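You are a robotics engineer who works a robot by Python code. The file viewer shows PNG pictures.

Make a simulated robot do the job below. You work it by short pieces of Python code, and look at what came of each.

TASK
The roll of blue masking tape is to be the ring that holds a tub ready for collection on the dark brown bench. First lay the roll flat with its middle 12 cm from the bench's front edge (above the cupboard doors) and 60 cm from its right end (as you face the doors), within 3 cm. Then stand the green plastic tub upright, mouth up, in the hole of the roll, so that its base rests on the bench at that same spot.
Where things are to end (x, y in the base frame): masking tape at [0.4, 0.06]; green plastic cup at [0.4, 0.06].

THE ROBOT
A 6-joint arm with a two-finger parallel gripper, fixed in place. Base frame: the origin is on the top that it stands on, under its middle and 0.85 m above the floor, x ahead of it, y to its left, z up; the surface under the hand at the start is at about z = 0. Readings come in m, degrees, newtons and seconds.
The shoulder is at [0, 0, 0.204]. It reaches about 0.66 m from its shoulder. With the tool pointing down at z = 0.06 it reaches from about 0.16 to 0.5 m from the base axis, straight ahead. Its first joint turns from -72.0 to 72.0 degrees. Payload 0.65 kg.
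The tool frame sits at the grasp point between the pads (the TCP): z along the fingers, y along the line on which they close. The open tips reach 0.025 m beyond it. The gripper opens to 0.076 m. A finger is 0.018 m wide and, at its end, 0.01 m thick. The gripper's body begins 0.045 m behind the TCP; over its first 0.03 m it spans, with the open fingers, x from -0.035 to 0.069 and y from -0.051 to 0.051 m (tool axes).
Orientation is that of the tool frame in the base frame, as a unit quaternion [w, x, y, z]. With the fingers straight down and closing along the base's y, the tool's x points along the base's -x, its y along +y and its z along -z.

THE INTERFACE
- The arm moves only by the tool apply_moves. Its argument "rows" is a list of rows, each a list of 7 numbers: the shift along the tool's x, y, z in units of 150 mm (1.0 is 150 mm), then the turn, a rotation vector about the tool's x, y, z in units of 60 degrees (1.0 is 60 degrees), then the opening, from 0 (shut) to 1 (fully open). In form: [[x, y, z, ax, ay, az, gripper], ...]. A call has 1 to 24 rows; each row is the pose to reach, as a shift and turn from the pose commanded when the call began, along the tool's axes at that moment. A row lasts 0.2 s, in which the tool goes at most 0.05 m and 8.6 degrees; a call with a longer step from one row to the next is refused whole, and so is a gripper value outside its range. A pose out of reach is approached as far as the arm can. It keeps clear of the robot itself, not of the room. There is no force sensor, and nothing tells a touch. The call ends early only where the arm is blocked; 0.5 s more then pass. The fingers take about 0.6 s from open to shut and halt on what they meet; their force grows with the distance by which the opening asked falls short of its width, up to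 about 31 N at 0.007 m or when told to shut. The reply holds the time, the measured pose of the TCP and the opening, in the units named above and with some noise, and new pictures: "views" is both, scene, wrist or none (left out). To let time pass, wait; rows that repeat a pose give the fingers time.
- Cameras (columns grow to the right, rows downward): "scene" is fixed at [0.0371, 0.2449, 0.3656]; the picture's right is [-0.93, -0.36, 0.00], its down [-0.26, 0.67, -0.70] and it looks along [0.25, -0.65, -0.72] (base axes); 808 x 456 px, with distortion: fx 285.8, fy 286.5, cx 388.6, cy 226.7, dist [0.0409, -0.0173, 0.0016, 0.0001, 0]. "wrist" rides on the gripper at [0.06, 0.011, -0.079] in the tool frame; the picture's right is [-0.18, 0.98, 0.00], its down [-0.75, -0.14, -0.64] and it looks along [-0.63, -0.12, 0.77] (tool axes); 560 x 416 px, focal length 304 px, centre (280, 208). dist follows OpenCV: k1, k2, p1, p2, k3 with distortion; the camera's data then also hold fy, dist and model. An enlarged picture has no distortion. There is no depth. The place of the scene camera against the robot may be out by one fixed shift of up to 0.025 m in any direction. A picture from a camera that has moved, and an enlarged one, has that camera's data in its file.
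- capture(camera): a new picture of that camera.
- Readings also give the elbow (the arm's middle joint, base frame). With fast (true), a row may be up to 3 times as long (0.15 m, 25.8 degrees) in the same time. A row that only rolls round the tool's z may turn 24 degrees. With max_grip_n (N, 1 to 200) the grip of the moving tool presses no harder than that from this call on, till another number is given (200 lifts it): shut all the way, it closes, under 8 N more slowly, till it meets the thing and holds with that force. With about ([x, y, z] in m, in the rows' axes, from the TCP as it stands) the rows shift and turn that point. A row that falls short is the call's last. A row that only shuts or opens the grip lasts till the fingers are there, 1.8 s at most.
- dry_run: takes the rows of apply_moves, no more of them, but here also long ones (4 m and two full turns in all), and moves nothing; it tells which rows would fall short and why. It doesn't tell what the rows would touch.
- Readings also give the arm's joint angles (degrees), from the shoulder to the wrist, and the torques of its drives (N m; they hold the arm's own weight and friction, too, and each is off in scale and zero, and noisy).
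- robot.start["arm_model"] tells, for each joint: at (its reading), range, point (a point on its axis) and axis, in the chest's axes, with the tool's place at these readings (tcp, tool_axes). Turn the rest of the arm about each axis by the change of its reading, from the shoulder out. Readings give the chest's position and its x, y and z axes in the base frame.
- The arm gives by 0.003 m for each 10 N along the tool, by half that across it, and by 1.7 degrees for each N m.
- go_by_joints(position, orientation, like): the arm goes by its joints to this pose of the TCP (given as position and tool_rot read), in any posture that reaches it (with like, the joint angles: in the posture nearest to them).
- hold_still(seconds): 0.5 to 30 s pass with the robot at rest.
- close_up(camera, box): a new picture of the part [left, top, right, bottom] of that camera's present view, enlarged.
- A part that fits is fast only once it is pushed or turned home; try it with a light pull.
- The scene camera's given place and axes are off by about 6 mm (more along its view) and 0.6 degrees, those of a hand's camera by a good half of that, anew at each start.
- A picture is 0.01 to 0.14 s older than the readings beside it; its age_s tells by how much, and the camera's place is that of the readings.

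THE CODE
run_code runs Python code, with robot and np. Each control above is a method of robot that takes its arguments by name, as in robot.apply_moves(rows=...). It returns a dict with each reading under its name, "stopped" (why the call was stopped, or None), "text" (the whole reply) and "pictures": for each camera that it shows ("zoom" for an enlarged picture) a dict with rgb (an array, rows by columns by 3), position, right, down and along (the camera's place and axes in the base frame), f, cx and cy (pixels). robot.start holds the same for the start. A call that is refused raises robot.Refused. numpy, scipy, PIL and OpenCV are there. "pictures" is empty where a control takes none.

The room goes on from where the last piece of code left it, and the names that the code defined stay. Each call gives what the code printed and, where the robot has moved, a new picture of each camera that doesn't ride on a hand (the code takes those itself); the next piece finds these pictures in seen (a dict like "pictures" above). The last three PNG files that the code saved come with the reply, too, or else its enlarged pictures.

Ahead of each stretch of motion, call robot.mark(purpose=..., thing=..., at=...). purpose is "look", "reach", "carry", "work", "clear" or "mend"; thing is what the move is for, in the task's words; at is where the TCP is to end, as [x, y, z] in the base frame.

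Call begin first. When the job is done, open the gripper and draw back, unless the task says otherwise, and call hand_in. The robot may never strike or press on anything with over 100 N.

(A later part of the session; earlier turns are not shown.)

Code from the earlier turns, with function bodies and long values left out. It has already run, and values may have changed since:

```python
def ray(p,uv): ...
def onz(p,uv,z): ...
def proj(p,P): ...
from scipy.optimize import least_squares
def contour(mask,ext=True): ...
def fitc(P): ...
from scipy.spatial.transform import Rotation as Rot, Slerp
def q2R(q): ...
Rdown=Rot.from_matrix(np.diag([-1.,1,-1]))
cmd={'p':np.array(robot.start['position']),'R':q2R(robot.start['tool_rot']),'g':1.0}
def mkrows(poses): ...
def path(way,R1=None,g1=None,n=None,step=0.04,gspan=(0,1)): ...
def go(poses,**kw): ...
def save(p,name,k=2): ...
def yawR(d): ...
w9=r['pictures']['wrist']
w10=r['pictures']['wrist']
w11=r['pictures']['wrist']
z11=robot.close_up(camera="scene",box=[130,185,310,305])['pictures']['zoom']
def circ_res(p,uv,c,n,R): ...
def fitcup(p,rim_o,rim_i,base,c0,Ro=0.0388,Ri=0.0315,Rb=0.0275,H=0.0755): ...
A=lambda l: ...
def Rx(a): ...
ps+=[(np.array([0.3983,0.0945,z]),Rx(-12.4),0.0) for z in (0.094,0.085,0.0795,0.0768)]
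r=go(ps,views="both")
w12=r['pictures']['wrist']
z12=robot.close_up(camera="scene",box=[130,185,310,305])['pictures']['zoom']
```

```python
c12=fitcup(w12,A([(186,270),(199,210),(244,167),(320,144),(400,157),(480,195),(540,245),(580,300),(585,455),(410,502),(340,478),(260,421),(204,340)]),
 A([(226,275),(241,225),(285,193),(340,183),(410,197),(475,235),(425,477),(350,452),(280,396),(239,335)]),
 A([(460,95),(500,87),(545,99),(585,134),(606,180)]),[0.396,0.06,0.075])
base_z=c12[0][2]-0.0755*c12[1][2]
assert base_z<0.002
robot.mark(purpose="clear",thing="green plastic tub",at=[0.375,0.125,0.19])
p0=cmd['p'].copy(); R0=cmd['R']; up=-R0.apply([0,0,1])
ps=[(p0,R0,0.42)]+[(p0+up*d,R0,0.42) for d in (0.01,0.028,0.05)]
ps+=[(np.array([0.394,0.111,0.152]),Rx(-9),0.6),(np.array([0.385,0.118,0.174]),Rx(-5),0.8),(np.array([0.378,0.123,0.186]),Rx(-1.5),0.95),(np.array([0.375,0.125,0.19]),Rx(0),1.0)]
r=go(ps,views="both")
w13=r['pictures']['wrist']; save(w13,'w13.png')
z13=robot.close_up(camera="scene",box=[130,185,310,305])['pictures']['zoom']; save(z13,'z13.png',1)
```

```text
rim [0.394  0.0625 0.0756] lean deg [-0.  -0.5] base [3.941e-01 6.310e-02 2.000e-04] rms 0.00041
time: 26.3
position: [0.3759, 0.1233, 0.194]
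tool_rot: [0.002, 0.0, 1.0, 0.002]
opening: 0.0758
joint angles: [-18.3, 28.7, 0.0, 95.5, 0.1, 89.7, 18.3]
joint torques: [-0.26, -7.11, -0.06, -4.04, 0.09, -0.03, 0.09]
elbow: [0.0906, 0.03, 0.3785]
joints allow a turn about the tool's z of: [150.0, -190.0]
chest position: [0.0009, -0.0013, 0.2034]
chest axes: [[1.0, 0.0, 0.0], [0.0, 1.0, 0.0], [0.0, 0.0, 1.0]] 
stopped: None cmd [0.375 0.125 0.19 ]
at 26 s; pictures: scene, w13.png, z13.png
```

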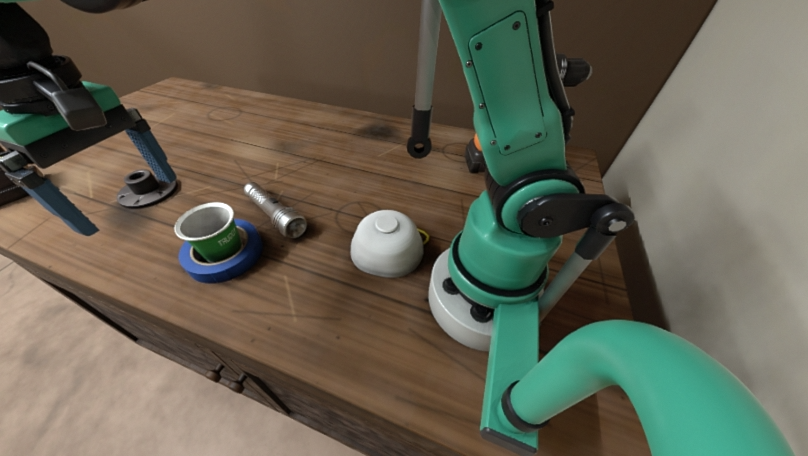

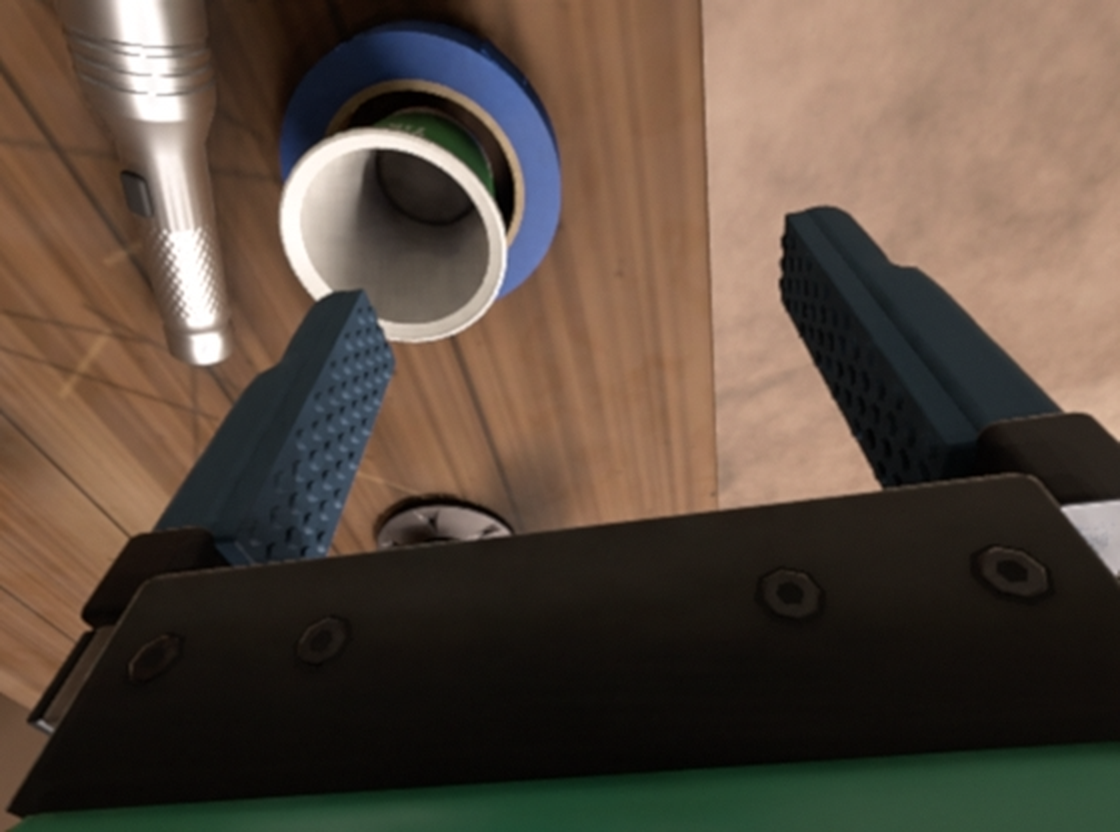

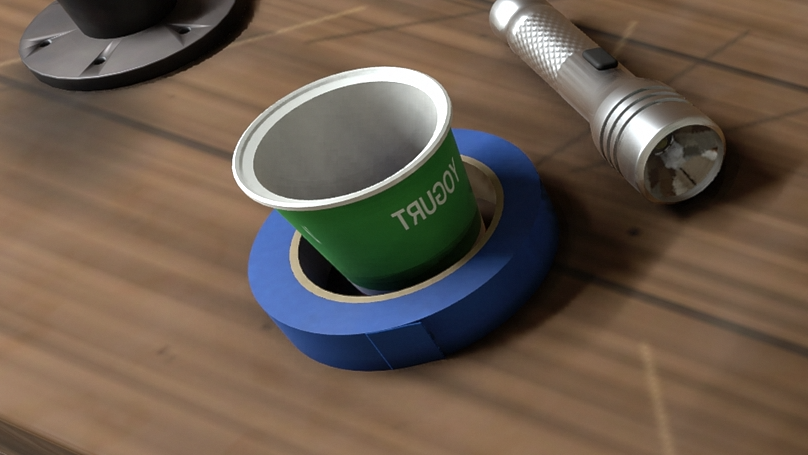

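```python
t=fitc(onz(w13,A([(281,165),(287,110),(320,62),(375,32),(430,30),(490,55),(540,115),(560,185),(548,245),(515,290)]),.024))
c=fitc(onz(w13,A([(279,215),(292,170),(330,137),(375,128),(430,140),(480,180),(507,235),(498,295),(460,333),(410,343),(310,293),(286,255)]),.0755))
e=onz(w13,A([(701,10),(709,250),(717,495)]),0)
print('tape',np.round(t,4),'tub',np.round(c,4),'edge y',np.round(e[:,1],4),'from edge',round(e[:2,1].mean()-t[1],4),'from right end',round(t[0]+0.199,4))
```

```text
tape [0.3947 0.0651 0.0562 0.0006] tub [3.955e-01 6.370e-02 3.880e-02 2.000e-04] edge y [0.1829 0.1831 0.1833] from edge 0.1178 from right end 0.5937
at 26 s; pictures: none, as the robot has not moved
```

Request:
hand_in()

```text
Handed in.
```

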